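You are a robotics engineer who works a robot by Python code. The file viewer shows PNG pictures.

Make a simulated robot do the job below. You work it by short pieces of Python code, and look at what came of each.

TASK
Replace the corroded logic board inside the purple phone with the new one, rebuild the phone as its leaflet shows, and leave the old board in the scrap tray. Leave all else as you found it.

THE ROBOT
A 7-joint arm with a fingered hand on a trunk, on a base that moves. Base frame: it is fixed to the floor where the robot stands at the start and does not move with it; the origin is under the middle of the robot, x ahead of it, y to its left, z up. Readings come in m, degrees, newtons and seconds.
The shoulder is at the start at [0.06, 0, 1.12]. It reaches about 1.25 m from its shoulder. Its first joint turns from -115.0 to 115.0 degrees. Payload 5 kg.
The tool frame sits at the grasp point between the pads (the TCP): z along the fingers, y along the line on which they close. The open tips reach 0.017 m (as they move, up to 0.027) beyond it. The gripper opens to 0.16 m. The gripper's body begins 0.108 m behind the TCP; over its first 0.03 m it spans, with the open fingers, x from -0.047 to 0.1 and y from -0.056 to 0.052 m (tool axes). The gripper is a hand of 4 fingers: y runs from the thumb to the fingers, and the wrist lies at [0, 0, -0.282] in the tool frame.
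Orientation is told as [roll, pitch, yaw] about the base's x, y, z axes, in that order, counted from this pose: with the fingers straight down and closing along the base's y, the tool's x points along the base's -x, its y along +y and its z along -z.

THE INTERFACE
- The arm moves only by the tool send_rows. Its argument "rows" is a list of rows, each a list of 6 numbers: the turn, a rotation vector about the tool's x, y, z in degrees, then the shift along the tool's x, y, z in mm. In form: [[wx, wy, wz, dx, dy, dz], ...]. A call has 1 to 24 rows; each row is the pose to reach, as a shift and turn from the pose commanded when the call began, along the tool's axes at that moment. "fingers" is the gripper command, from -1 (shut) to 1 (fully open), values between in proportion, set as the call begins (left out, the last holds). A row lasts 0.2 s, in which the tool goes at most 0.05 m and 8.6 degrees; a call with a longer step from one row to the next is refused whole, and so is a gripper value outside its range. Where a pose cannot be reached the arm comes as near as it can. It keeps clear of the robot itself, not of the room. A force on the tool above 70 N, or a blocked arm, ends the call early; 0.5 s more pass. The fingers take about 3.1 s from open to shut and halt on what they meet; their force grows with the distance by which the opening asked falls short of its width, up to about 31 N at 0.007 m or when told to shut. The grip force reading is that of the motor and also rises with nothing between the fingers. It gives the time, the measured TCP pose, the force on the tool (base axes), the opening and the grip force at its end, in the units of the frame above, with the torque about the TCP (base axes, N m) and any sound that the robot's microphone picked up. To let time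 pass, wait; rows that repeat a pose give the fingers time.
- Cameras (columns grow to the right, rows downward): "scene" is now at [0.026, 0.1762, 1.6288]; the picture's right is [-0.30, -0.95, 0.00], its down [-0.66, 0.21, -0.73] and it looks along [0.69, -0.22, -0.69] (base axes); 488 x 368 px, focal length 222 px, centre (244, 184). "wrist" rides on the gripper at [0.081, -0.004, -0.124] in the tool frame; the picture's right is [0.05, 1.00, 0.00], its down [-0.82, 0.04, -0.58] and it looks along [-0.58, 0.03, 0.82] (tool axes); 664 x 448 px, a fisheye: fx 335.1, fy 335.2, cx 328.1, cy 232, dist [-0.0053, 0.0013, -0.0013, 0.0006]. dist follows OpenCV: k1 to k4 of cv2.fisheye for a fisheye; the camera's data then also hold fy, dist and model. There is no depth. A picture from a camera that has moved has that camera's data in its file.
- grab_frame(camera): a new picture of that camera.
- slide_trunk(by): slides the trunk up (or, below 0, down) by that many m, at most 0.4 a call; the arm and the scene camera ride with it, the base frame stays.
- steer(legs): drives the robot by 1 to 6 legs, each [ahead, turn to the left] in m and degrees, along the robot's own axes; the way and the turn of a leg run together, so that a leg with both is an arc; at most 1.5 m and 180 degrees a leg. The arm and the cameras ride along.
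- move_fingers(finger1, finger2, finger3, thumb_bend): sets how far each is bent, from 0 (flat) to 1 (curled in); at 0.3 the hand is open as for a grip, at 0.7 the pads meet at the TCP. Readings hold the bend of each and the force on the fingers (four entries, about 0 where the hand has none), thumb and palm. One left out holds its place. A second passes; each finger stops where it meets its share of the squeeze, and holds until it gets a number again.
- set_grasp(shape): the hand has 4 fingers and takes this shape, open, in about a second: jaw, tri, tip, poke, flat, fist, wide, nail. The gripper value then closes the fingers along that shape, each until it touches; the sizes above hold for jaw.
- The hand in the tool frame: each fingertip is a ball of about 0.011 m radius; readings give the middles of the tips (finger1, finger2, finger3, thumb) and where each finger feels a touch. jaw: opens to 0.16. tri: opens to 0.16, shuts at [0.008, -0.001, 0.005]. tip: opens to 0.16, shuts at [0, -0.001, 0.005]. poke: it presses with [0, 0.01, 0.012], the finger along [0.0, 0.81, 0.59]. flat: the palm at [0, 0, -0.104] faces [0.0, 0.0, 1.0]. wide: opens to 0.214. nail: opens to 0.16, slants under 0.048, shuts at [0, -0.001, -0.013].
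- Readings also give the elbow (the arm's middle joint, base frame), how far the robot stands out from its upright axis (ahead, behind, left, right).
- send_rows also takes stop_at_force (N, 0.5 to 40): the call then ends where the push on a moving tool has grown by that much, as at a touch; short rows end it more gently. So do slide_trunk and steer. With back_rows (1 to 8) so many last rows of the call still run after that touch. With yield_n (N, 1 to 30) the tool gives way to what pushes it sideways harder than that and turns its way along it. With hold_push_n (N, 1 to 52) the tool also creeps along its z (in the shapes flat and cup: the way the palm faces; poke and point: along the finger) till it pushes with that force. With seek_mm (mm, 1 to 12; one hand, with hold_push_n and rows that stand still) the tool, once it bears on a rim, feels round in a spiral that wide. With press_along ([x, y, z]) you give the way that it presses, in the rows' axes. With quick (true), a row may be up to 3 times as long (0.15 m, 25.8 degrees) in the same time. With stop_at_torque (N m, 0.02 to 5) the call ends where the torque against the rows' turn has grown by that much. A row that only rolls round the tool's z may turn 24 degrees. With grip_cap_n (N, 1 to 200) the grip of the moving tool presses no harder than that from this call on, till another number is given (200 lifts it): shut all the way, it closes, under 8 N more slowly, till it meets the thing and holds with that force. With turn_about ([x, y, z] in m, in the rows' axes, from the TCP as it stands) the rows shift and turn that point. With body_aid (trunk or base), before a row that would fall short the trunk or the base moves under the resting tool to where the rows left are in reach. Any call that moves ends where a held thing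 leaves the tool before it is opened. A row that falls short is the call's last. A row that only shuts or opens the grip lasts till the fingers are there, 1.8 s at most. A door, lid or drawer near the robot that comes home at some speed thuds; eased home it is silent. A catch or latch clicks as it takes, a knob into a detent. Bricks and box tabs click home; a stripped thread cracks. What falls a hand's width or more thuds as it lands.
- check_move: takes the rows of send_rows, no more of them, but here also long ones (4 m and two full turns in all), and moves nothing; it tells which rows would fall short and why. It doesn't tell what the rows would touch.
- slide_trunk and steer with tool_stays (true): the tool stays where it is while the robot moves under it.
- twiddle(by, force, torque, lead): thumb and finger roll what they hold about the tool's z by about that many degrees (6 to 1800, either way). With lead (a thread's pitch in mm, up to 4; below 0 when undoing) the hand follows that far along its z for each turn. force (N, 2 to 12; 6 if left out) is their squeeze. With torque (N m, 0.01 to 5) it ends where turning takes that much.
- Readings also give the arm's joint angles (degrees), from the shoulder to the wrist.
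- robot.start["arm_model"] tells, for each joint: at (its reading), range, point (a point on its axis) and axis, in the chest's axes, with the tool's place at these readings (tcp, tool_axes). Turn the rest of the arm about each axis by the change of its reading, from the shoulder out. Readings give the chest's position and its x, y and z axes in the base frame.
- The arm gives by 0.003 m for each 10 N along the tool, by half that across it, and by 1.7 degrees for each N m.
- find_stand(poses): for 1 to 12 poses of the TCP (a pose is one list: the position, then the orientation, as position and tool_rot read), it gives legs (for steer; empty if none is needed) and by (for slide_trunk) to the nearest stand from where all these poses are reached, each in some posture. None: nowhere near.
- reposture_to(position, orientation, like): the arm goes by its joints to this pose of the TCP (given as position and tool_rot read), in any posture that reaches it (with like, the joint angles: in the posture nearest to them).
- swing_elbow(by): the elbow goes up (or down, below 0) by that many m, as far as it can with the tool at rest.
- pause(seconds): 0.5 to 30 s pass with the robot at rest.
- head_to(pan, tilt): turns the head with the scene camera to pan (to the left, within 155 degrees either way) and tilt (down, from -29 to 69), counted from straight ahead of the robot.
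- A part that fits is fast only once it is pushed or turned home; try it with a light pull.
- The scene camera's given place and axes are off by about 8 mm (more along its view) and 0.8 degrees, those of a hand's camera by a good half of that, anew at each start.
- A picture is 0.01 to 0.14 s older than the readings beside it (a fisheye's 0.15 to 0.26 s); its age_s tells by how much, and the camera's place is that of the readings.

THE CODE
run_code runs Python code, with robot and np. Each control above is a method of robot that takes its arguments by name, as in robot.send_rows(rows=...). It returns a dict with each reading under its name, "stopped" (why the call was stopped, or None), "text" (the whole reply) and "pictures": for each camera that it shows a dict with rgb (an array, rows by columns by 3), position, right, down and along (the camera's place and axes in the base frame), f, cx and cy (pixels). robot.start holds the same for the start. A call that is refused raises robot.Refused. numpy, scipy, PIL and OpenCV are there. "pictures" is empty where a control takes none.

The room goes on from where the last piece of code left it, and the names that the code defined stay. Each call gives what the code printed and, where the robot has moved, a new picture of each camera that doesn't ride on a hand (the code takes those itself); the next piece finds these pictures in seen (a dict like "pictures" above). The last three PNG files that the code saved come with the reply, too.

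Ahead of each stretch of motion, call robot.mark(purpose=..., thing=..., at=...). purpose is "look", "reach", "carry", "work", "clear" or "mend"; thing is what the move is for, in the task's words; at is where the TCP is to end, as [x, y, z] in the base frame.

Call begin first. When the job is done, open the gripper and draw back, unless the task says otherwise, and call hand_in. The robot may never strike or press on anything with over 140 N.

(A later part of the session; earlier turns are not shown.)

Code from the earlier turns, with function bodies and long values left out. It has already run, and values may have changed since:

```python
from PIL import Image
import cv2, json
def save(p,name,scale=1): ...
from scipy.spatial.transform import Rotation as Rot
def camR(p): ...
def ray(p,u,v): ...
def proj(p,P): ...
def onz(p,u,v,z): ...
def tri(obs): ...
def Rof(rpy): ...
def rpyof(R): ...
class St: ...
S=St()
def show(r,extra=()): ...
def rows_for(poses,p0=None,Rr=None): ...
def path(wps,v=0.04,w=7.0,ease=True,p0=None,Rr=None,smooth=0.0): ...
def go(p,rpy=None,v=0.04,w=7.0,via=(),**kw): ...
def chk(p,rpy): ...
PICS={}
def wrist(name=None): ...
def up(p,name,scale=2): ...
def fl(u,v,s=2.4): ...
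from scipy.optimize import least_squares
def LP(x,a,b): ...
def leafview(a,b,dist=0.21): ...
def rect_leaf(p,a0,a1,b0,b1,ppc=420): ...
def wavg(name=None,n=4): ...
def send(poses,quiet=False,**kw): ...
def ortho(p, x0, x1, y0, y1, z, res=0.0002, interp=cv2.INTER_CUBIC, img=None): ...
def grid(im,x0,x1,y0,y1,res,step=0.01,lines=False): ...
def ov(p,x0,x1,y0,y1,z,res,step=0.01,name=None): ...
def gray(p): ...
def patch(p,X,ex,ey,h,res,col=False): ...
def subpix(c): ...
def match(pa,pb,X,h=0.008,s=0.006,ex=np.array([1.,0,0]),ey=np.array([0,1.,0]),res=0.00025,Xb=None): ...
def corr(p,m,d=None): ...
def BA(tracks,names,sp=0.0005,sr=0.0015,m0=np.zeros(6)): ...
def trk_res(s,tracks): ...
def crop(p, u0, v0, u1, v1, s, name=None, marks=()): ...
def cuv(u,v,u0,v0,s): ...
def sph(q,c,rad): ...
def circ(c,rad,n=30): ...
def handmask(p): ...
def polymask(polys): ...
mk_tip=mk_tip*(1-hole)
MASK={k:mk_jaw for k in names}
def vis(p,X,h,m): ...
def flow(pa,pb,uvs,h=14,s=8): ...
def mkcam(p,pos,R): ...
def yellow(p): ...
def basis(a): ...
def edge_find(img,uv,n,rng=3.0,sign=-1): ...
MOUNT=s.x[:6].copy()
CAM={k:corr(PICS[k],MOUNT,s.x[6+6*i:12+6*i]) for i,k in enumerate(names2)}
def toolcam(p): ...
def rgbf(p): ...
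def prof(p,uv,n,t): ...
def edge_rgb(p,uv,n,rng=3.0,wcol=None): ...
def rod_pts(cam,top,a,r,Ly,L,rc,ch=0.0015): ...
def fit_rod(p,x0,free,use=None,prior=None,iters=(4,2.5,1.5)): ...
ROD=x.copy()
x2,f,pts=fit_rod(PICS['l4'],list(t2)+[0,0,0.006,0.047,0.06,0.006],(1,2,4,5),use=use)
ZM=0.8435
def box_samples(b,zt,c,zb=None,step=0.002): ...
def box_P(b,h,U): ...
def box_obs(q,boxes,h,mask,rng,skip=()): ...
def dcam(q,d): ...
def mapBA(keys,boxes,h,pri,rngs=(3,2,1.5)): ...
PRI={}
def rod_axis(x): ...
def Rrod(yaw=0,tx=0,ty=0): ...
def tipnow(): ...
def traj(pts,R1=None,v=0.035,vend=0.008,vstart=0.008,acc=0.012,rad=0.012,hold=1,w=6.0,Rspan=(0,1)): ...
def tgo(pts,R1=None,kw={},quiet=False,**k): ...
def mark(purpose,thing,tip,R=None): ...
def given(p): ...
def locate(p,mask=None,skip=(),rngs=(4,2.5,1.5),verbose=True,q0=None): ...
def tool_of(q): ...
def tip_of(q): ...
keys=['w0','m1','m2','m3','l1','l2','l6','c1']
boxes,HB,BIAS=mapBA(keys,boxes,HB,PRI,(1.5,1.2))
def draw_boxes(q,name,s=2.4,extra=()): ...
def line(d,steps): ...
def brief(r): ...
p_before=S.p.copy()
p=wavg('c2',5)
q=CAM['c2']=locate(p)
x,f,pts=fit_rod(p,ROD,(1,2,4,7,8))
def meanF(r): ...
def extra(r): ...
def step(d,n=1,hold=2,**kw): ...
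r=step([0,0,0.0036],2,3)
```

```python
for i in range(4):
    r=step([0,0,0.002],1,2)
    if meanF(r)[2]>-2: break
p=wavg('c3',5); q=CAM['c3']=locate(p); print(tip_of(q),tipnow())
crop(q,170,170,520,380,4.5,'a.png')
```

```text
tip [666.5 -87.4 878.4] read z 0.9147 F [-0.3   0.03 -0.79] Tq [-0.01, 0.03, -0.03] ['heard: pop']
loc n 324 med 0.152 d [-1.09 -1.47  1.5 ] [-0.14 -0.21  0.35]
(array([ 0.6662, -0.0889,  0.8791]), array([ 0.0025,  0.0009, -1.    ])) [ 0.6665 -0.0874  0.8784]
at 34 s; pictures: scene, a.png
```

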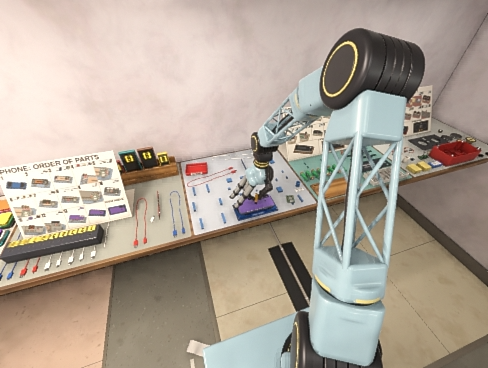

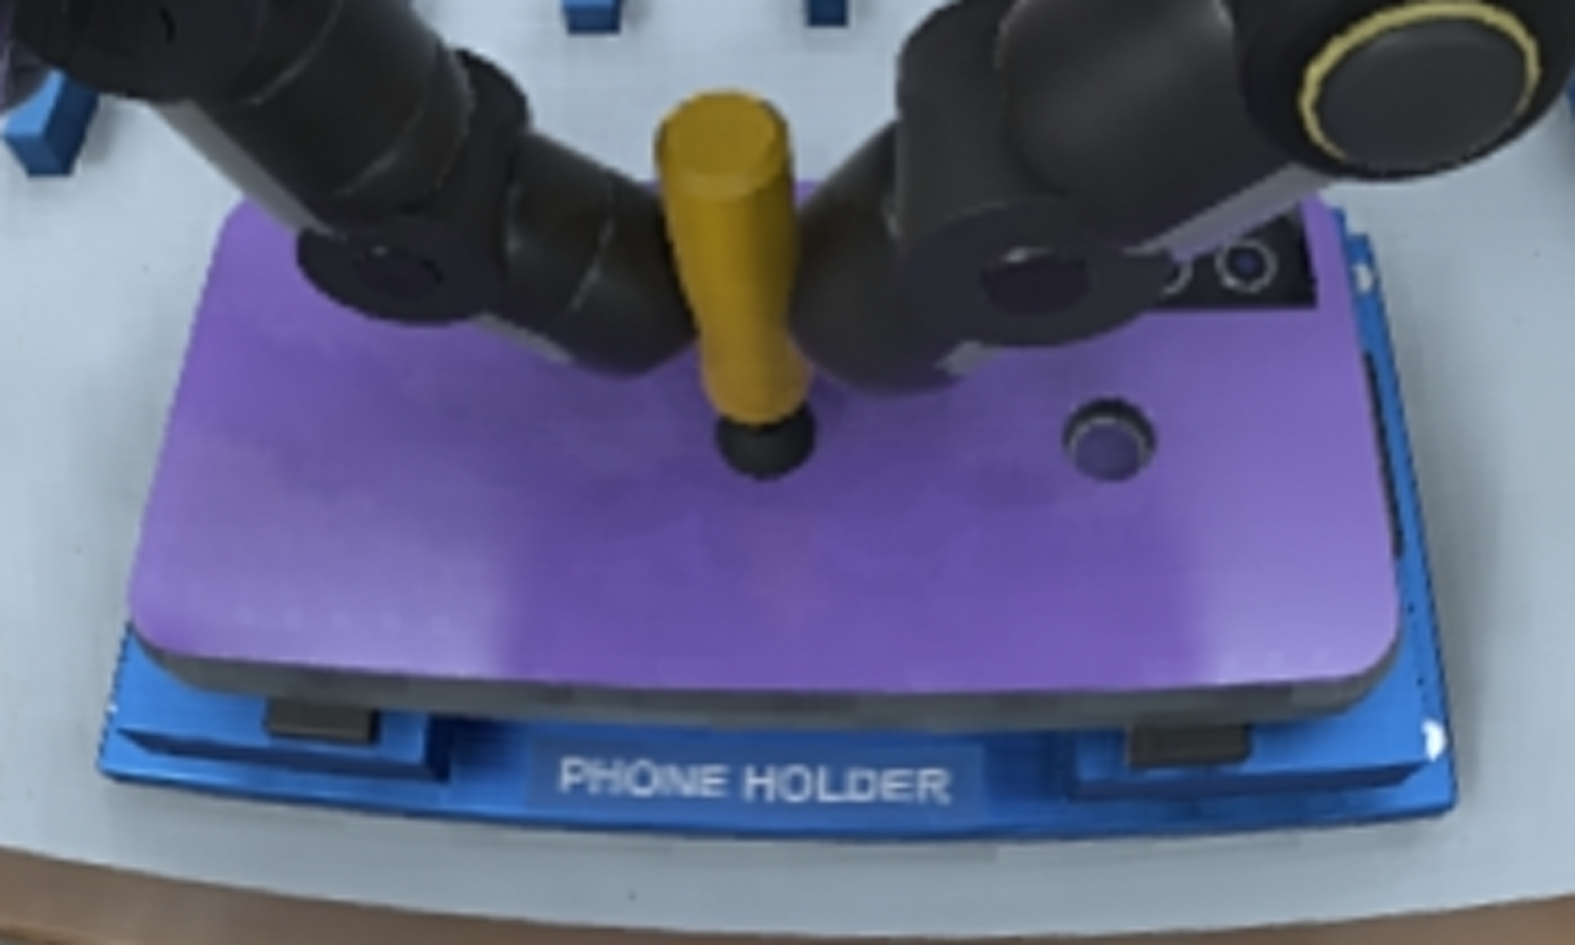

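```python
SEAT={'cover':dict(contact='c2',out='c3',before='c1',cmd=np.array([0.6665,-0.0874,0.874]))}
T=np.array([0.6545,0.1175,0.864]); mark('carry','the back cover',T)
t0=tipnow(); r=tgo([t0+[0,0,0.022],T+[0,0,0.034],T],v=0.035,rad=0.015,vstart=0.004,acc=0.01,vend=0.005)
p=wavg('c4',5); q=CAM['c4']=locate(p); print(tip_of(q),tipnow()); up(p,'w.png',2.4)
```

```text
{'stopped': None, 'position': [0.6552, 0.1157, 0.9004], 'tool_rot': [4.7, 0.1, -0.3], 'force': [0.3, -0.1, -0.3], 'width': 0.008, 'finger_force': 31.3}
  > touch: [-, [0.0003, 0.0053, 0.0048], -, [0.0009, -0.0079, 0.0037]]
  > joints allow a turn about the tool's z of: [310.0, -140.0]
loc n 284 med 0.126 d [-0.69 -3.4   2.45] [-0.04 -0.04  0.07]
(array([0.6523, 0.1149, 0.8643]), array([-0.0008, -0.0007, -1.    ])) [0.6545 0.1175 0.864 ]
at 36 s; pictures: scene, w.png
```

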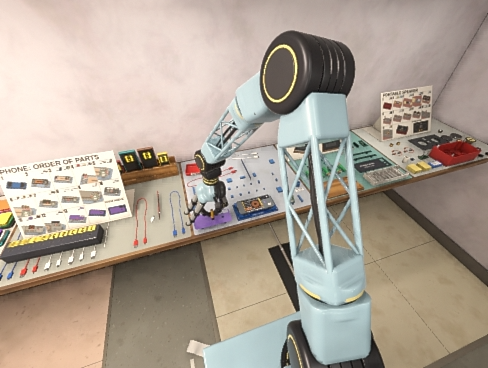

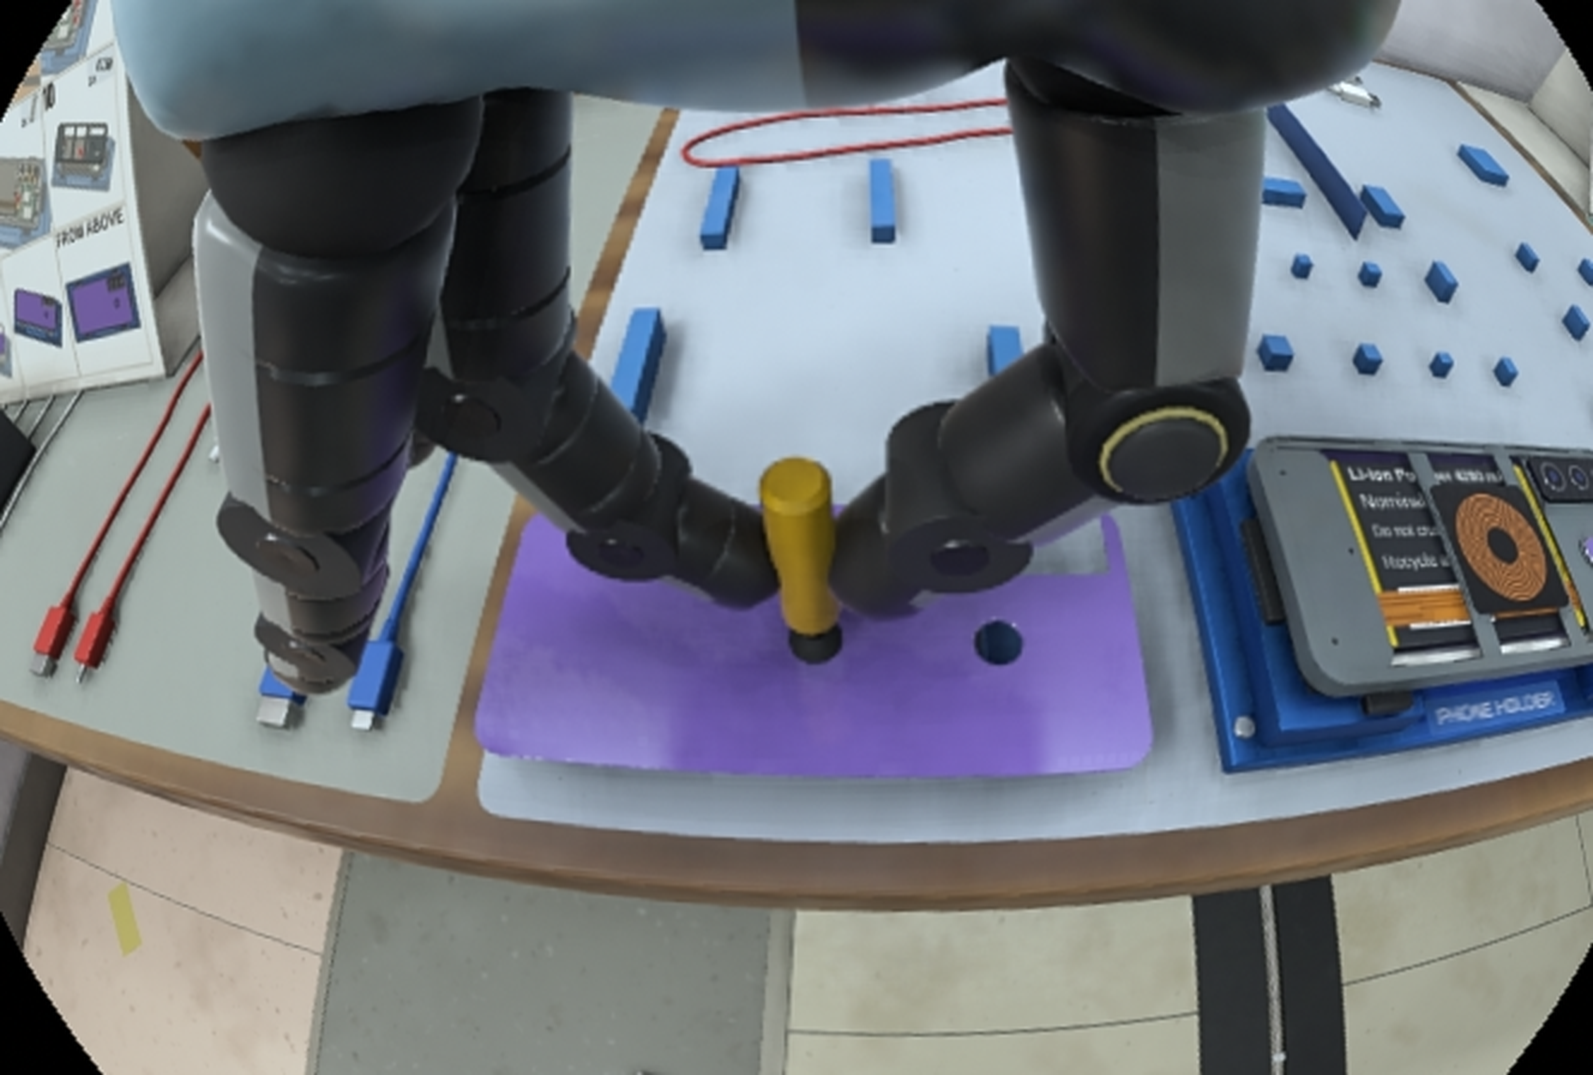

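```python
print(S.last['fingertips'],S.last['bend'])
x,f,pts=fit_rod(p,ROD,(1,2,4,7,8)); print(x)
def touch(d,steps,F=2.0):
    p0=S.p.copy(); d=np.array(d,float)
    r=send(line(d,steps),stop_at_force=F,quiet=True)
    if r['stopped']:
        f=np.clip((r['position'][2]-p0[2])/d[2],0,1); S.p=p0+d*f
    print('touch:',r['stopped'] and r['stopped'][:18],'tip',np.round(tipnow()*1000,1),'F',r['force'],extra(r)[:-1] if r['stopped'] else extra(r)); return r
r=touch([0.0015,0.001,-0.016],[4,3]+[1]*9,2.5)
r=step([0,0,-0.002],1,2)
p=wavg('c5',4); q=CAM['c5']=locate(p); print(tip_of(q)); a=crop(q,170,170,520,350,4)
r=step([0,0,0.006],3,2)
p=wavg('c6',4); q=CAM['c6']=locate(p); print(tip_of(q)); b=crop(q,170,170,520,350,4)
Image.fromarray(np.vstack([a,b])).save('a.png')
```

```text
[[0.0294, 0.1025, 0.0027], [0.0003, 0.012, 0.0061], [-0.0302, 0.1009, 0.0033], [0.0, -0.0175, 0.003]] [0.19, 0.7, 0.19, 0.67]
[ 0.0015  0.0026 -0.0216  0.     -0.0689  0.0063  0.0479  0.0635  0.0064]
touch: stopped in row 10: tip [655.9 118.4 849.6] F [0.1, -0.7, 1.3] []
tip [655.9 118.4 847.6] read z 0.888 F [-0.22  1.01  3.9 ] Tq [0.02, -0.01, 0.01] []
loc n 299 med 0.11 d [-1.98 -2.78  0.15] [-0.1  -0.09  0.08]
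(array([0.6548, 0.1153, 0.852 ]), array([ 0.0013,  0.0003, -1.    ]))
tip [655.9 118.4 853.6] read z 0.8924 F [ 0.37 -0.38 -0.74] Tq [0.02, 0.0, 0.01] []
loc n 296 med 0.118 d [-1.37 -3.23  0.6 ] [-0.15 -0.09  0.21]
(array([0.6547, 0.1155, 0.8562]), array([ 0.0003, -0.0005, -1.    ]))
at 41 s; pictures: scene, a.png
```

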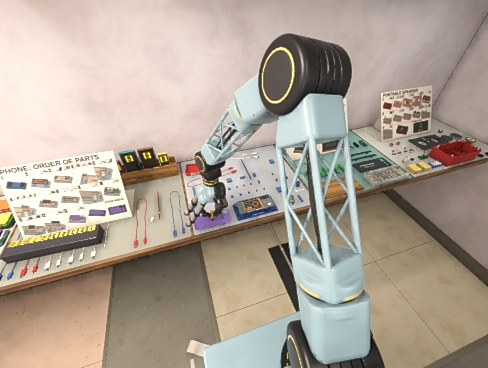

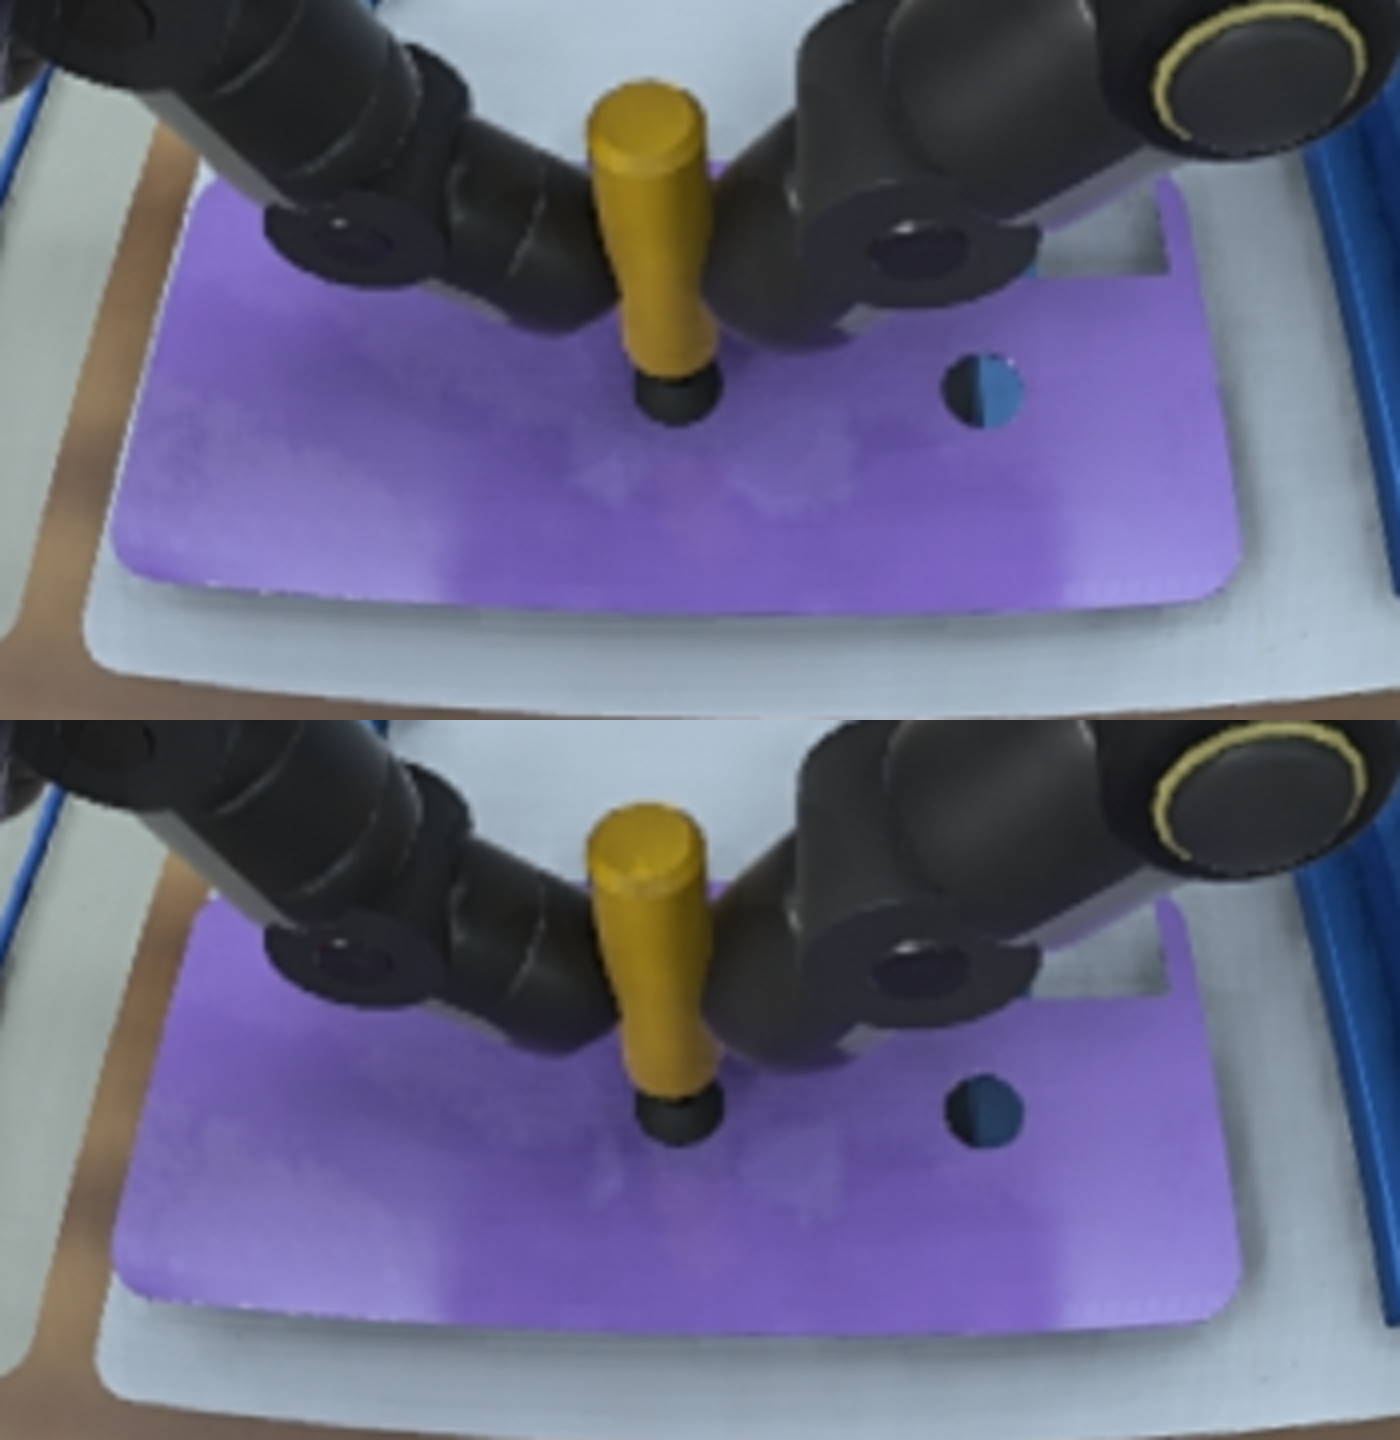

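```python
mark('clear','the back cover',[0.6559,0.1184,0.849])
r=step([0,0,-0.0046],2,1)
Rb=S.R.copy(); tp=tipnow()
def tilt_to(tp,Rb,rv,n=1,hold=2,**kw):
    R1=Rot.from_rotvec(np.radians(rv)).as_matrix()@Rb; d=Rot.from_matrix(S.R.T@R1).as_rotvec(); t0=tipnow(); ps_=[]
    for f in np.arange(1,n+1)/n:
        R=S.R@Rot.from_rotvec(d*f).as_matrix(); ps_.append((t0+(tp-t0)*f-R@S.tip,R))
    r=send(ps_+[ps_[-1]]*hold,quiet=True,**kw); print(rv,'F',np.round(meanF(r),2),'Tq',r['ft_torque'],extra(r)); return r
ims=[]
for a in (2,4,6):
    r=tilt_to(tp,Rb,[a,0,0],1,2)
    p=wavg('t%d'%a,3); x,f,pts=fit_rod(p,ROD,(1,2,4)); print(np.degrees(x[4]),x[:3]); ims.append(crop(p,170,190,520,340,3))
    if extra(r): break
Image.fromarray(np.vstack(ims)).save('a.png')
```

```text
tip [655.9 118.4 849. ] read z 0.889 F [ 0.3  -0.2   0.02] Tq [-0.01, 0.01, 0.03] []
[2, 0, 0] F [ 0.09 -0.01 -0.22] Tq [0.0, -0.02, -0.02] []
-3.853325135457208 [ 0.0015  0.0027 -0.0214]
[4, 0, 0] F [0.12 0.12 2.23] Tq [-0.01, 0.01, 0.01] []
-4.886266907476591 [ 0.0015  0.0033 -0.0214]
[6, 0, 0] F [0.31 0.11 2.48] Tq [0.0, 0.0, 0.01] []
-5.081814387995835 [ 0.0015  0.0034 -0.021 ]
at 44 s; pictures: scene, a.png
```

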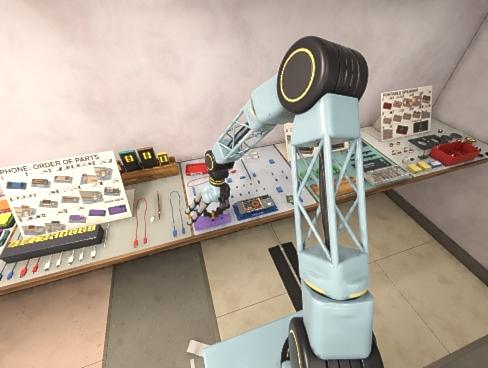

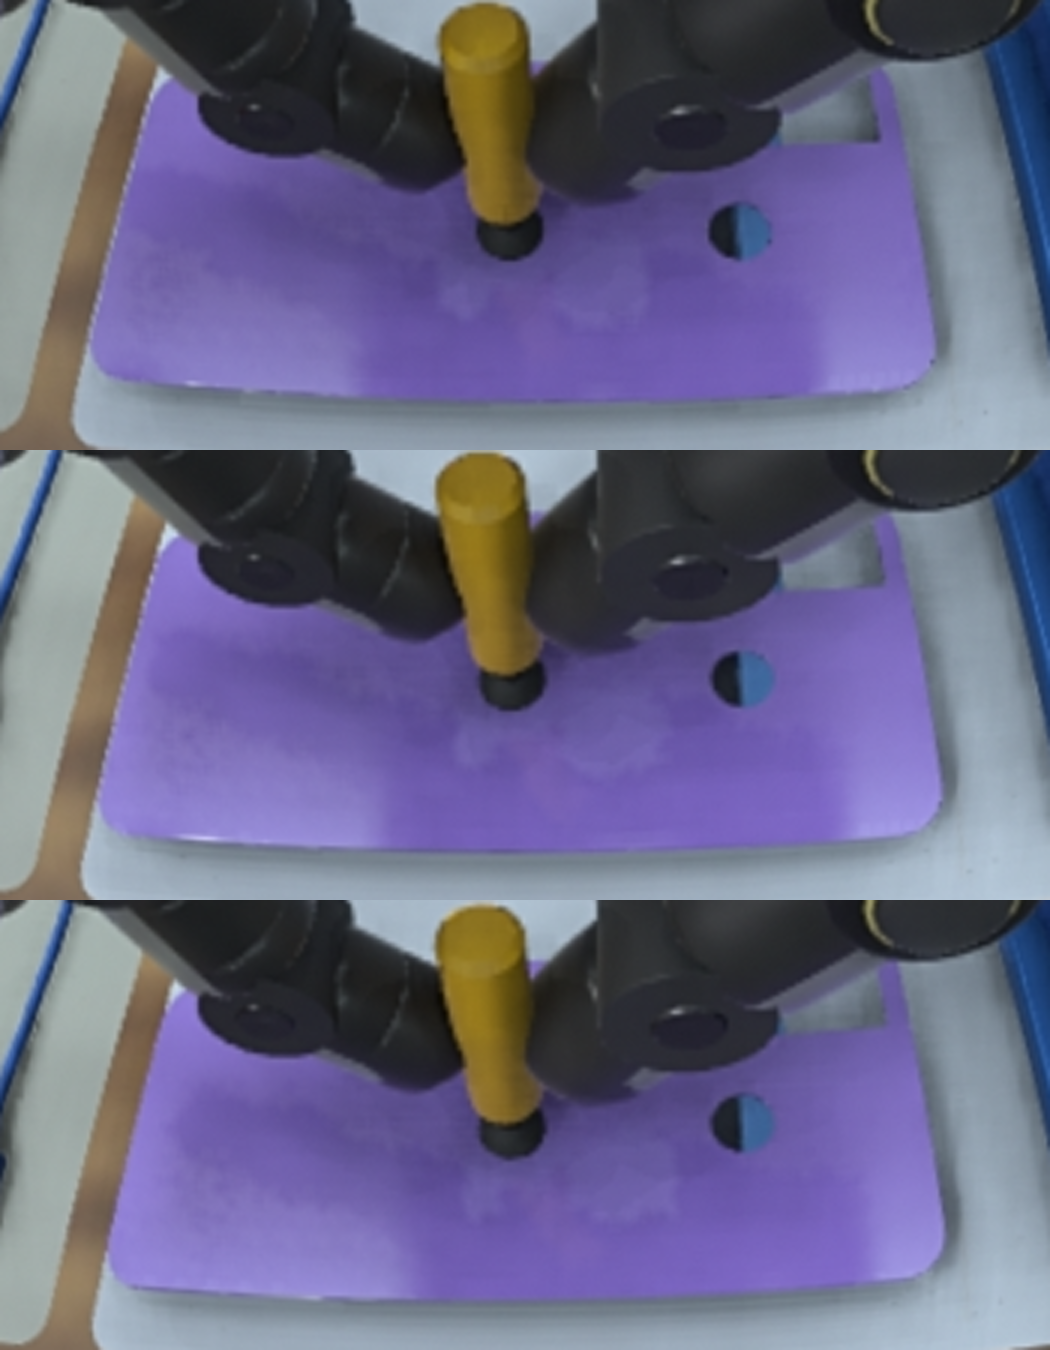

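```python
q1=CAM['t6']=locate(PICS['t6']); print(tip_of(q1))
r=step([0,0,0.006],3,2)
p=wavg('c7',4); q=CAM['c7']=locate(p); print(tip_of(q))
x,f,pts=fit_rod(p,ROD,(1,2,4)); print(np.degrees(x[4]),x[:3])
a=ov(q1,0.605,0.70,0.02,0.215,0.8535,0.00014);b=ov(q,0.605,0.70,0.02,0.215,0.8535,0.00014)
Image.fromarray(np.vstack([a,b])).save('a.png')
```

```text
loc n 265 med 0.125 d [-0.92 -1.75  2.28] [-0.16 -0.1   0.14]
(array([0.6546, 0.1164, 0.8528]), array([-0.0015,  0.1043, -0.9945]))
tip [655.9 118.4 855. ] read z 0.8939 F [-0.19  0.03 -0.14] Tq [-0.05, -0.01, 0.0] []
loc n 270 med 0.128 d [-0.88 -2.47  0.58] [-0.17 -0.18  0.13]
(array([0.6548, 0.1163, 0.8564]), array([-0.002 ,  0.1049, -0.9945]))
-3.685930745346087 [ 0.0015  0.002  -0.0204]
at 45 s; pictures: scene, a.png
```

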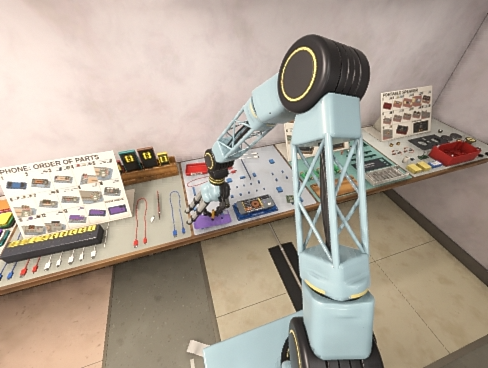

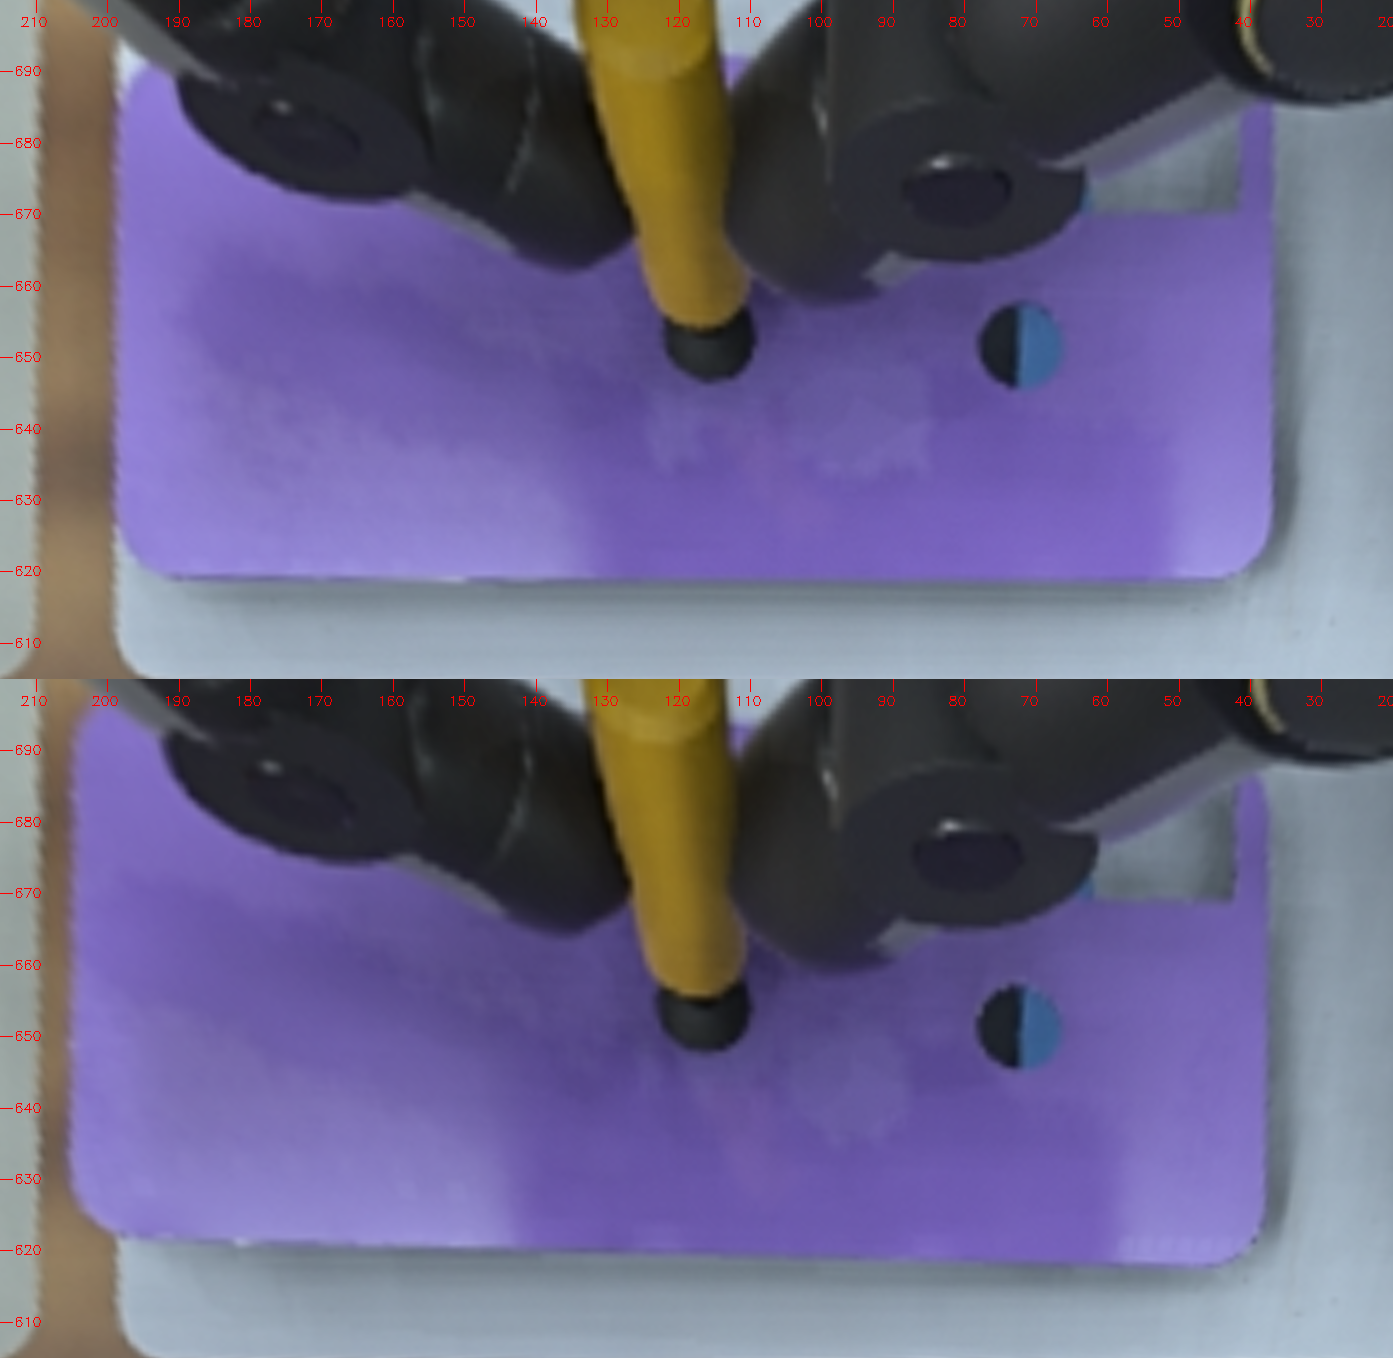

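```python
r=tilt_to(tp+[0,0,-0.0003],Rb,[6,0,0],3,1)
ims=[]
for a in (9,12,15,18):
    r=tilt_to(tp+[0,0,-0.0003],Rb,[a,0,0],2,2)
    p=wavg('t%d'%a,3); x,f,pts=fit_rod(p,ROD,(1,2,4),iters=(6,3,1.5)); print(np.degrees(x[4]),x[:3],r['finger forces']); ims.append(crop(p,170,190,520,340,2.2))
    if extra(r): break
Image.fromarray(np.vstack(ims)).save('a.png')
```

```text
[6, 0, 0] F [-0.3  -0.2   6.02] Tq [-0.05, -0.01, -0.01] []
[9, 0, 0] F [0.19 0.25 2.25] Tq [-0.03, 0.0, 0.02] []
-4.941855087215665 [ 0.0015  0.0033 -0.0207] [0.0, 28.3, 0.0, 0.0, 28.0, 0.0]
[12, 0, 0] F [0.32 0.03 5.33] Tq [-0.05, -0.03, -0.03] []
-4.0829570066449765 [ 0.0015  0.003  -0.0209] [0.1, 29.7, 0.0, 0.0, 29.0, 0.1]
[15, 0, 0] F [0.   0.11 6.8 ] Tq [-0.01, 0.04, 0.01] []
-3.835935624363269 [ 0.0015  0.0029 -0.0213] [0.0, 30.2, 0.0, 0.1, 28.8, 0.1]
[18, 0, 0] F [ 0.52 -0.47  5.24] Tq [-0.04, -0.02, 0.0] []
-3.938039310977195 [ 0.0015  0.0029 -0.0207] [0.0, 30.3, 0.1, 0.0, 30.0, 0.1]
at 50 s; pictures: scene, a.png
```

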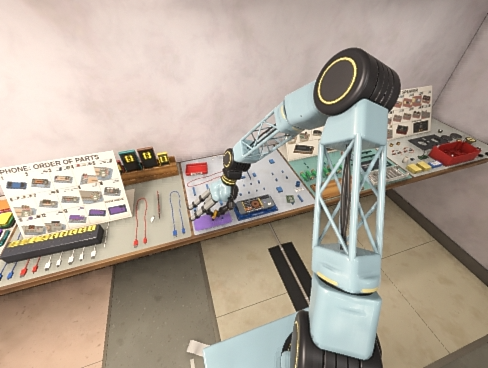

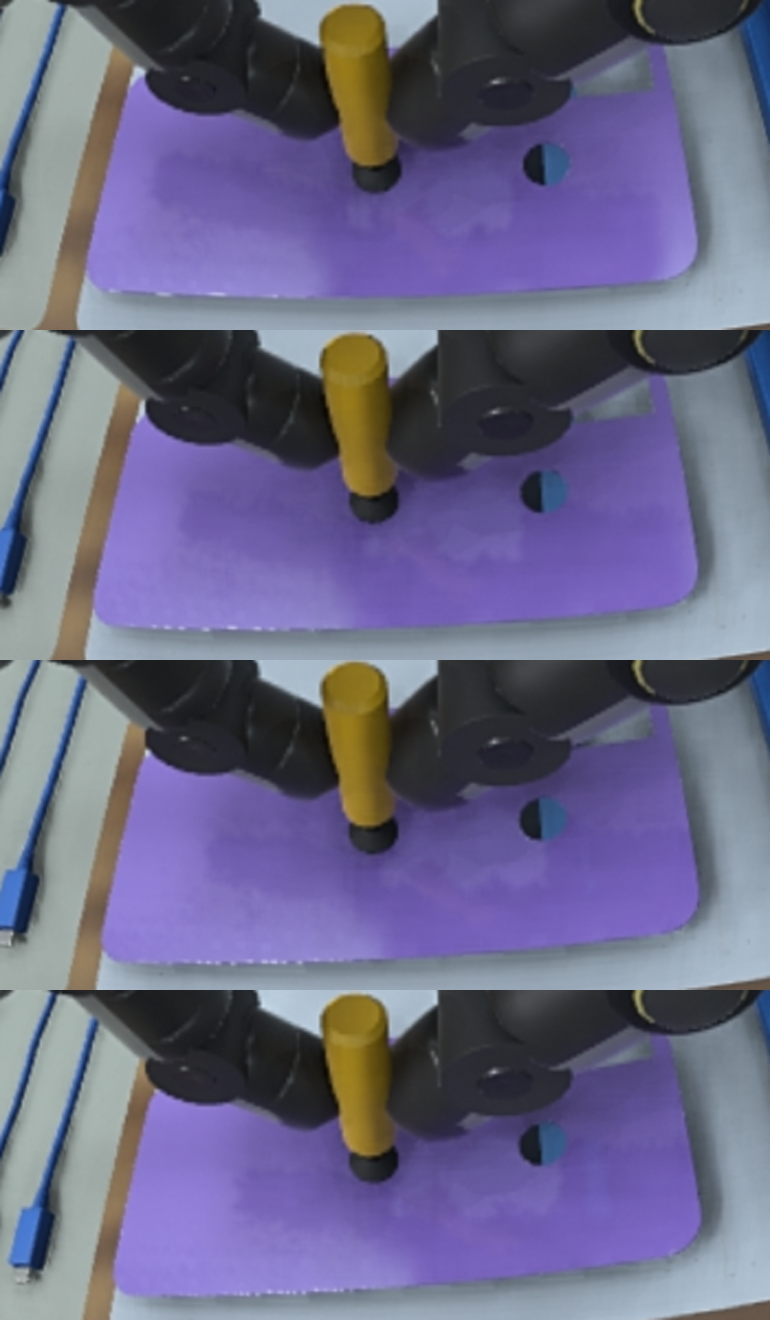

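```python
r=step([0,0,0.009],3,2)
p=wavg('c8',4); q=CAM['c8']=locate(p); print(tip_of(q))
x,f,pts=fit_rod(p,ROD,(1,2,4)); print(np.degrees(x[4]),x[:3])
ov(q,0.605,0.70,0.02,0.215,0.8535,0.00014,name='a.png');
```

```text
tip [655.9 118.4 857.7] read z 0.8951 F [-0.17  0.23  0.14] Tq [-0.01, -0.01, 0.0] []
loc n 190 med 0.131 d [-1.41 -2.37  0.41] [-0.12 -0.    0.05]
(array([0.6539, 0.1168, 0.8599]), array([-0.0031,  0.3101, -0.9507]))
-2.4130601524190776 [ 0.0015  0.0013 -0.02  ]
at 51 s; pictures: scene, a.png
```

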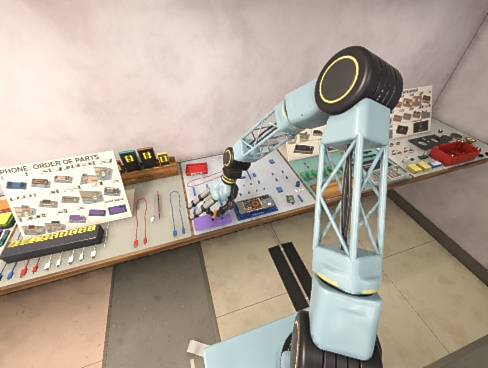

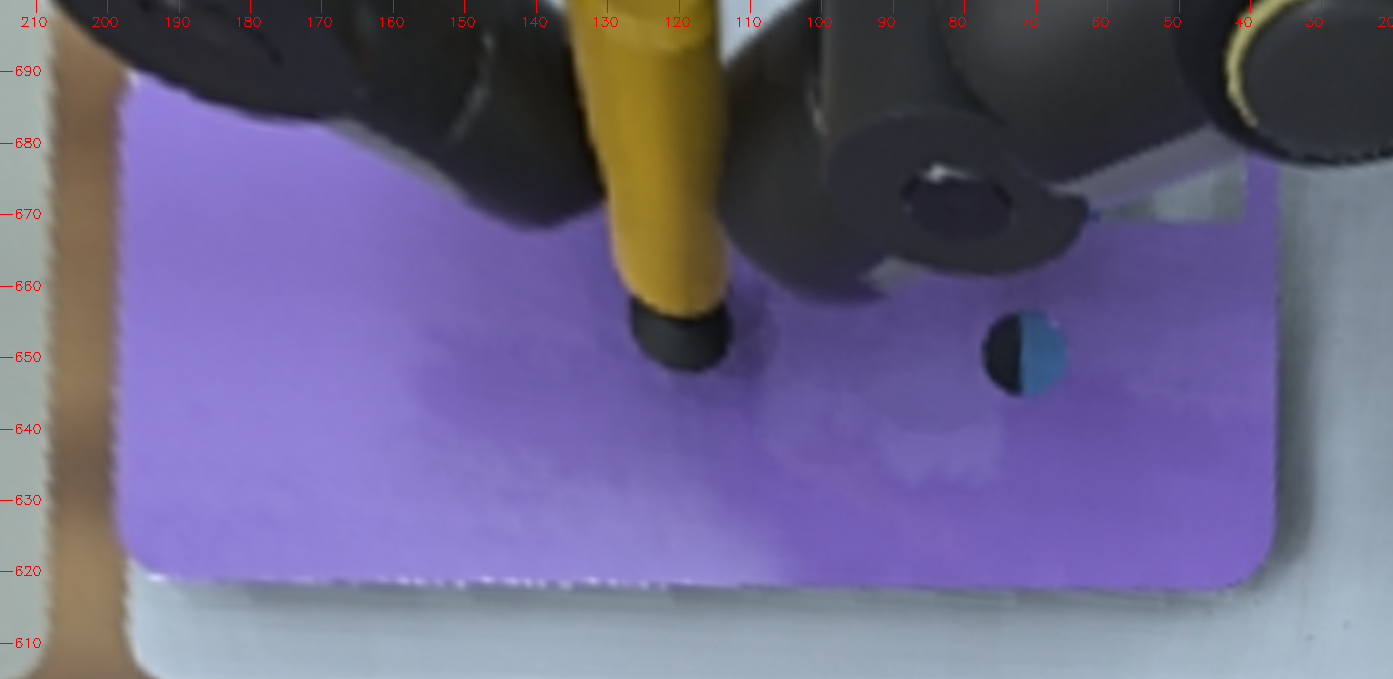

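```python
for k in ['l4','l5','l7','l1']: CAM[k]=locate(PICS[k],mask=MASK['l1'] if k in('l4','l1') else mk_tip)
def circ_fit(keys,x0,arcs,rng=(3,2)):
    # x0: cx,cy ; arcs: list of (z,r,th0,th1) fitted for z and r
    x=np.r_[x0,np.ravel([a[:2] for a in arcs])]
    def pts(x,j,k):
        a=arcs[j]; c=CAM[k]['position']; b=np.arctan2(c[1]-x[1],c[0]-x[0]); th=b+np.radians(np.linspace(a[2],a[3],16)); u=np.c_[np.cos(th),np.sin(th),0*th]
        return np.array([x[0],x[1],x[2+2*j]])+u*x[3+2*j],u
    for rg in rng:
        obs=[]
        for k in keys:
            for j in range(len(arcs)):
                P,u=pts(x,j,k); uv=proj(CAM[k],P); n=proj(CAM[k],P+u*1e-4)-uv; n/=np.linalg.norm(n,axis=1)[:,None]; m,g=edge_rgb(CAM[k],uv,n,rg); obs.append((k,j,m,n,g>8))
        s=least_squares(lambda x:np.concatenate([(((proj(CAM[k],pts(x,j,k)[0])-m)*n).sum(1)/0.25)[ok] for k,j,m,n,ok in obs]),x,loss='cauchy',x_scale=0.001); x=s.x
    return x,np.median(abs(s.fun))*.25
X,e=tri([(CAM['l7'],*cuv(539,690,260,180,7)),(CAM['c1'],*fl(1496,456))]); print(X,e)
xh,e=circ_fit(['l7','c1','c2'],X[:2],[(X[2],0.007,-130,130),(ZM,0.0105,-70,70)]); print(xh,e); HOLD=xh.copy()
def ends(p,x):
    a=rod_axis(x); tc=toolcam(p); return proj(tc,x[:3]),proj(tc,x[:3]+a*x[7])
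x7,f,_=fit_rod(PICS['c1'],ROD,(1,2,4,6,7,8)); print(x7)
ut,ub=ends(PICS['c1'],x7)
for nm,k,uv in [('top l5','l5',ut),('tip l5','l5',ub),('top l4','l4',ends(PICS['l4'],x2)[0])]:
    o,d=ray(CAM[k],*uv); X=o+d*(xh[0]-o[0])/d[0]; pt,Rt=tool_of(CAM[k]); print(nm,X,'tool',Rt.T@(X-pt))
x8,f,_=fit_rod(PICS['c2'],ROD,(1,2,4,6,7,8)); X=onz(CAM['c2'],*ends(PICS['c2'],x8)[1],0.8769); pt,Rt=tool_of(CAM['c2']); print('c2 tip',X,Rt.T@(X-pt))
ims=[crop(PICS[k],310,180,360,285,9) for k in ['l4','l5','c1','c8']]; Image.fromarray(np.hstack(ims)).save('a.png')
print([l for l in S.last['text'].split('\n') if l.startswith('touch')],S.last['fingertips'])
```

```text
loc n 156 med 0.131 d [-0.34 -1.06  0.76] [-0.13 -0.18  0.06]
loc n 269 med 0.141 d [-0.18 -0.39  0.43] [-0.11 -0.13  0.09]
loc n 250 med 0.098 d [ 0.64  0.62 -1.13] [-0.18 -0.2   0.08]
loc n 184 med 0.133 d [0.16 0.54 0.59] [-0.16 -0.15  0.18]
[ 0.7408 -0.3473  0.869 ] [0.0006282246705373767, 0.0006271549888653009]
[ 0.7407 -0.3475  0.8693  0.0069  0.8437  0.0109] 0.07051066996730657
[ 0.0015  0.0032 -0.0217  0.     -0.0813  0.0063  0.0479  0.0637  0.0063]
top l5 [ 0.7407 -0.3435  0.9061] tool [ 0.0033  0.0031 -0.0241]
tip l5 [ 0.7407 -0.3484  0.8441] tool [ 0.0034 -0.002   0.038 ]
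top l4 [ 0.7407 -0.3479  0.9052] tool [ 0.0032 -0.0004 -0.0227]
c2 tip [ 0.6633 -0.0894  0.8769] [ 0.0039 -0.0019  0.0368]
['touch: [-, [0.002, 0.0038, 0.0052], -, [0.0021, -0.0078, 0.0047]]'] [[0.0302, 0.1053, 0.001], [0.0006, 0.0118, 0.0048], [-0.0294, 0.1055, 0.0009], [0.0001, -0.0176, 0.0044]]
at 51 s; pictures: a.png
```

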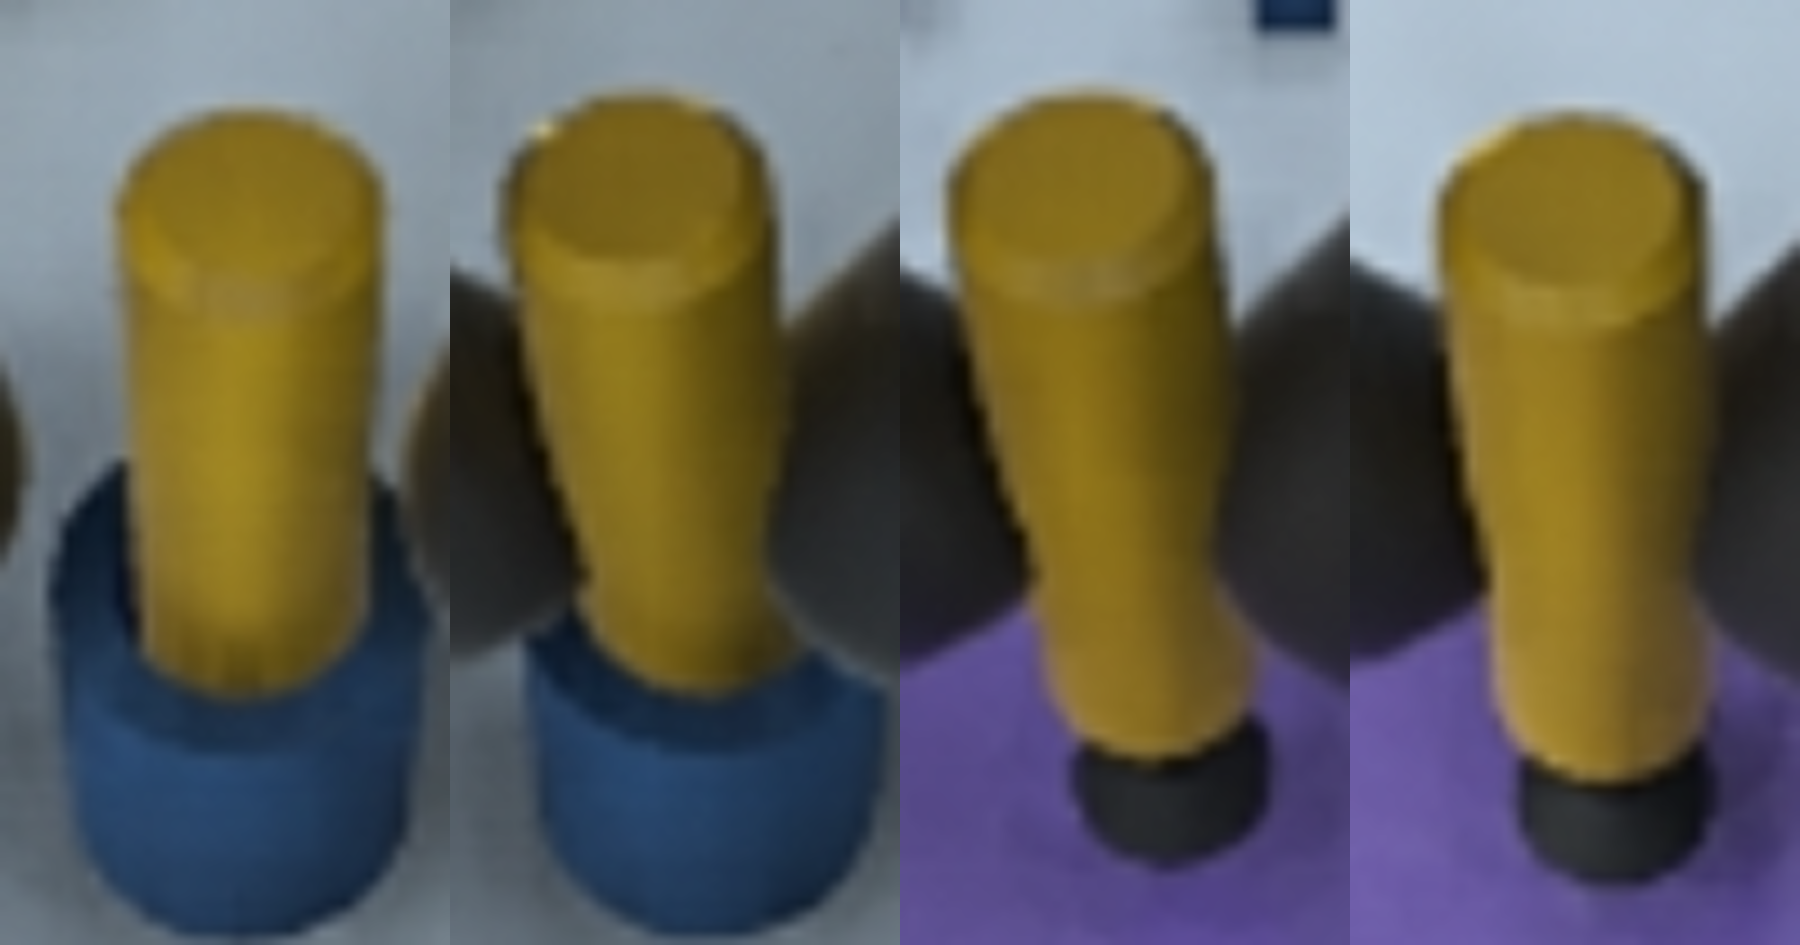

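```python
x0=np.array([0.0034,0.0031,-0.0241,0.003,-0.0813,0.0062,0.0465,0.0615,0.0062])
xc,f,_=fit_rod(PICS['c1'],x0,(1,2,4,5,6,7,8)); print(xc,np.round(f,1))
ROD=xc.copy(); ROD0=xc.copy()
USE=np.ones(39,bool);USE[[11,12,13]]=False
def rodfit(p,update=True,usecup=True,verbose=True):
    global ROD
    x0=ROD.copy(); use=USE.copy()
    if not usecup: use[28:]=False
    pri=lambda y:np.array([(y[0]-x0[0])/0.001,(y[2]+y[7]*0.45-x0[2]-x0[7]*0.45)/0.0005,(y[3]-x0[3])/0.02])
    x,f,pts=fit_rod(p,x0,(0,1,2,3,4),use=use,prior=pri,iters=(4,2.5,1.5)); a=rod_axis(x); tip=x[:3]+a*x[7]
    if verbose: print('rod tip',np.round(tip*1000,2),'pitch %.2f roll %.2f'%tuple(np.degrees(x[3:5])),'med %.2f'%np.nanmedian(abs(f)),'pinch x %.2f'%(1000*(x[0]+x[3]*(0.005-x[2]))))
    if update: ROD=x; S.ax=a; S.tip=tip
    p['rod']=x; p['tip']=tip; p['ax']=a
    return x
for k in ['c1','c2','c3','c4','c5','c6','t2','t4','t6','c7','t9','t12','t15','t18','c8']: print(k,end=' '); rodfit(PICS[k])
```

```text
[ 0.0034  0.0031 -0.0243  0.003  -0.0816  0.0061  0.0468  0.062   0.0061] [-0.1  0.1  0.  -0.5  0.  -0.1 -0.1 -0.4 -0.1  0.2  0.1  nan  1.   0.7 -0.4 -0.1  0.1  0.1 -0.1  0.3 -0.1 -0.4 -0.  -0.3  0.2  0.2 -0.1  0.2  0.
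 -0.4 -0.1  0.   0.3 -0.1 -0.3  0.3  0.   0.   0. ]
c1 rod tip [ 3.62 -2.04 37.4 ] pitch 0.09 roll -4.71 med 0.11 pinch x 3.57
c2 rod tip [ 3.9  -1.98 37.08] pitch 0.24 roll -4.47 med 0.11 pinch x 3.77
c3 rod tip [ 3.87 -2.03 36.89] pitch -0.03 roll -4.53 med 0.12 pinch x 3.89
c4 rod tip [ 3.92 -1.87 37.11] pitch -0.03 roll -3.96 med 0.19 pinch x 3.93
c5 rod tip [ 3.92 -1.49 37.17] pitch 0.17 roll -3.54 med 0.11 pinch x 3.83
c6 rod tip [ 3.88 -1.77 37.3 ] pitch 0.03 roll -3.87 med 0.19 pinch x 3.87
t2 rod tip [ 4.08 -1.87 37.08] pitch 0.02 roll -4.03 med 0.11 pinch x 4.07
t4 rod tip [ 4.4  -2.25 36.52] pitch -0.04 roll -4.83 med 0.10 pinch x 4.42
t6 rod tip [ 3.84 -2.31 36.71] pitch -0.84 roll -5.04 med 0.20 pinch x 4.31
c7 rod tip [ 4.39 -2.22 37.03] pitch -0.49 roll -3.68 med 0.12 pinch x 4.67
t9 rod tip [ 4.78 -2.52 36.77] pitch 0.03 roll -5.12 med 0.16 pinch x 4.76
t12 rod tip [ 5.11 -2.   36.26] pitch 0.06 roll -4.39 med 0.19 pinch x 5.08
t15 rod tip [ 5.65 -1.83 35.49] pitch 0.29 roll -4.16 med 0.17 pinch x 5.49
t18 rod tip [ 5.29 -1.93 35.59] pitch -0.44 roll -4.20 med 0.19 pinch x 5.52
c8 rod tip [ 5.56 -1.58 36.23] pitch -0.32 roll -2.37 med 0.20 pinch x 5.74
at 51 s; pictures: none, as the robot has not moved
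```

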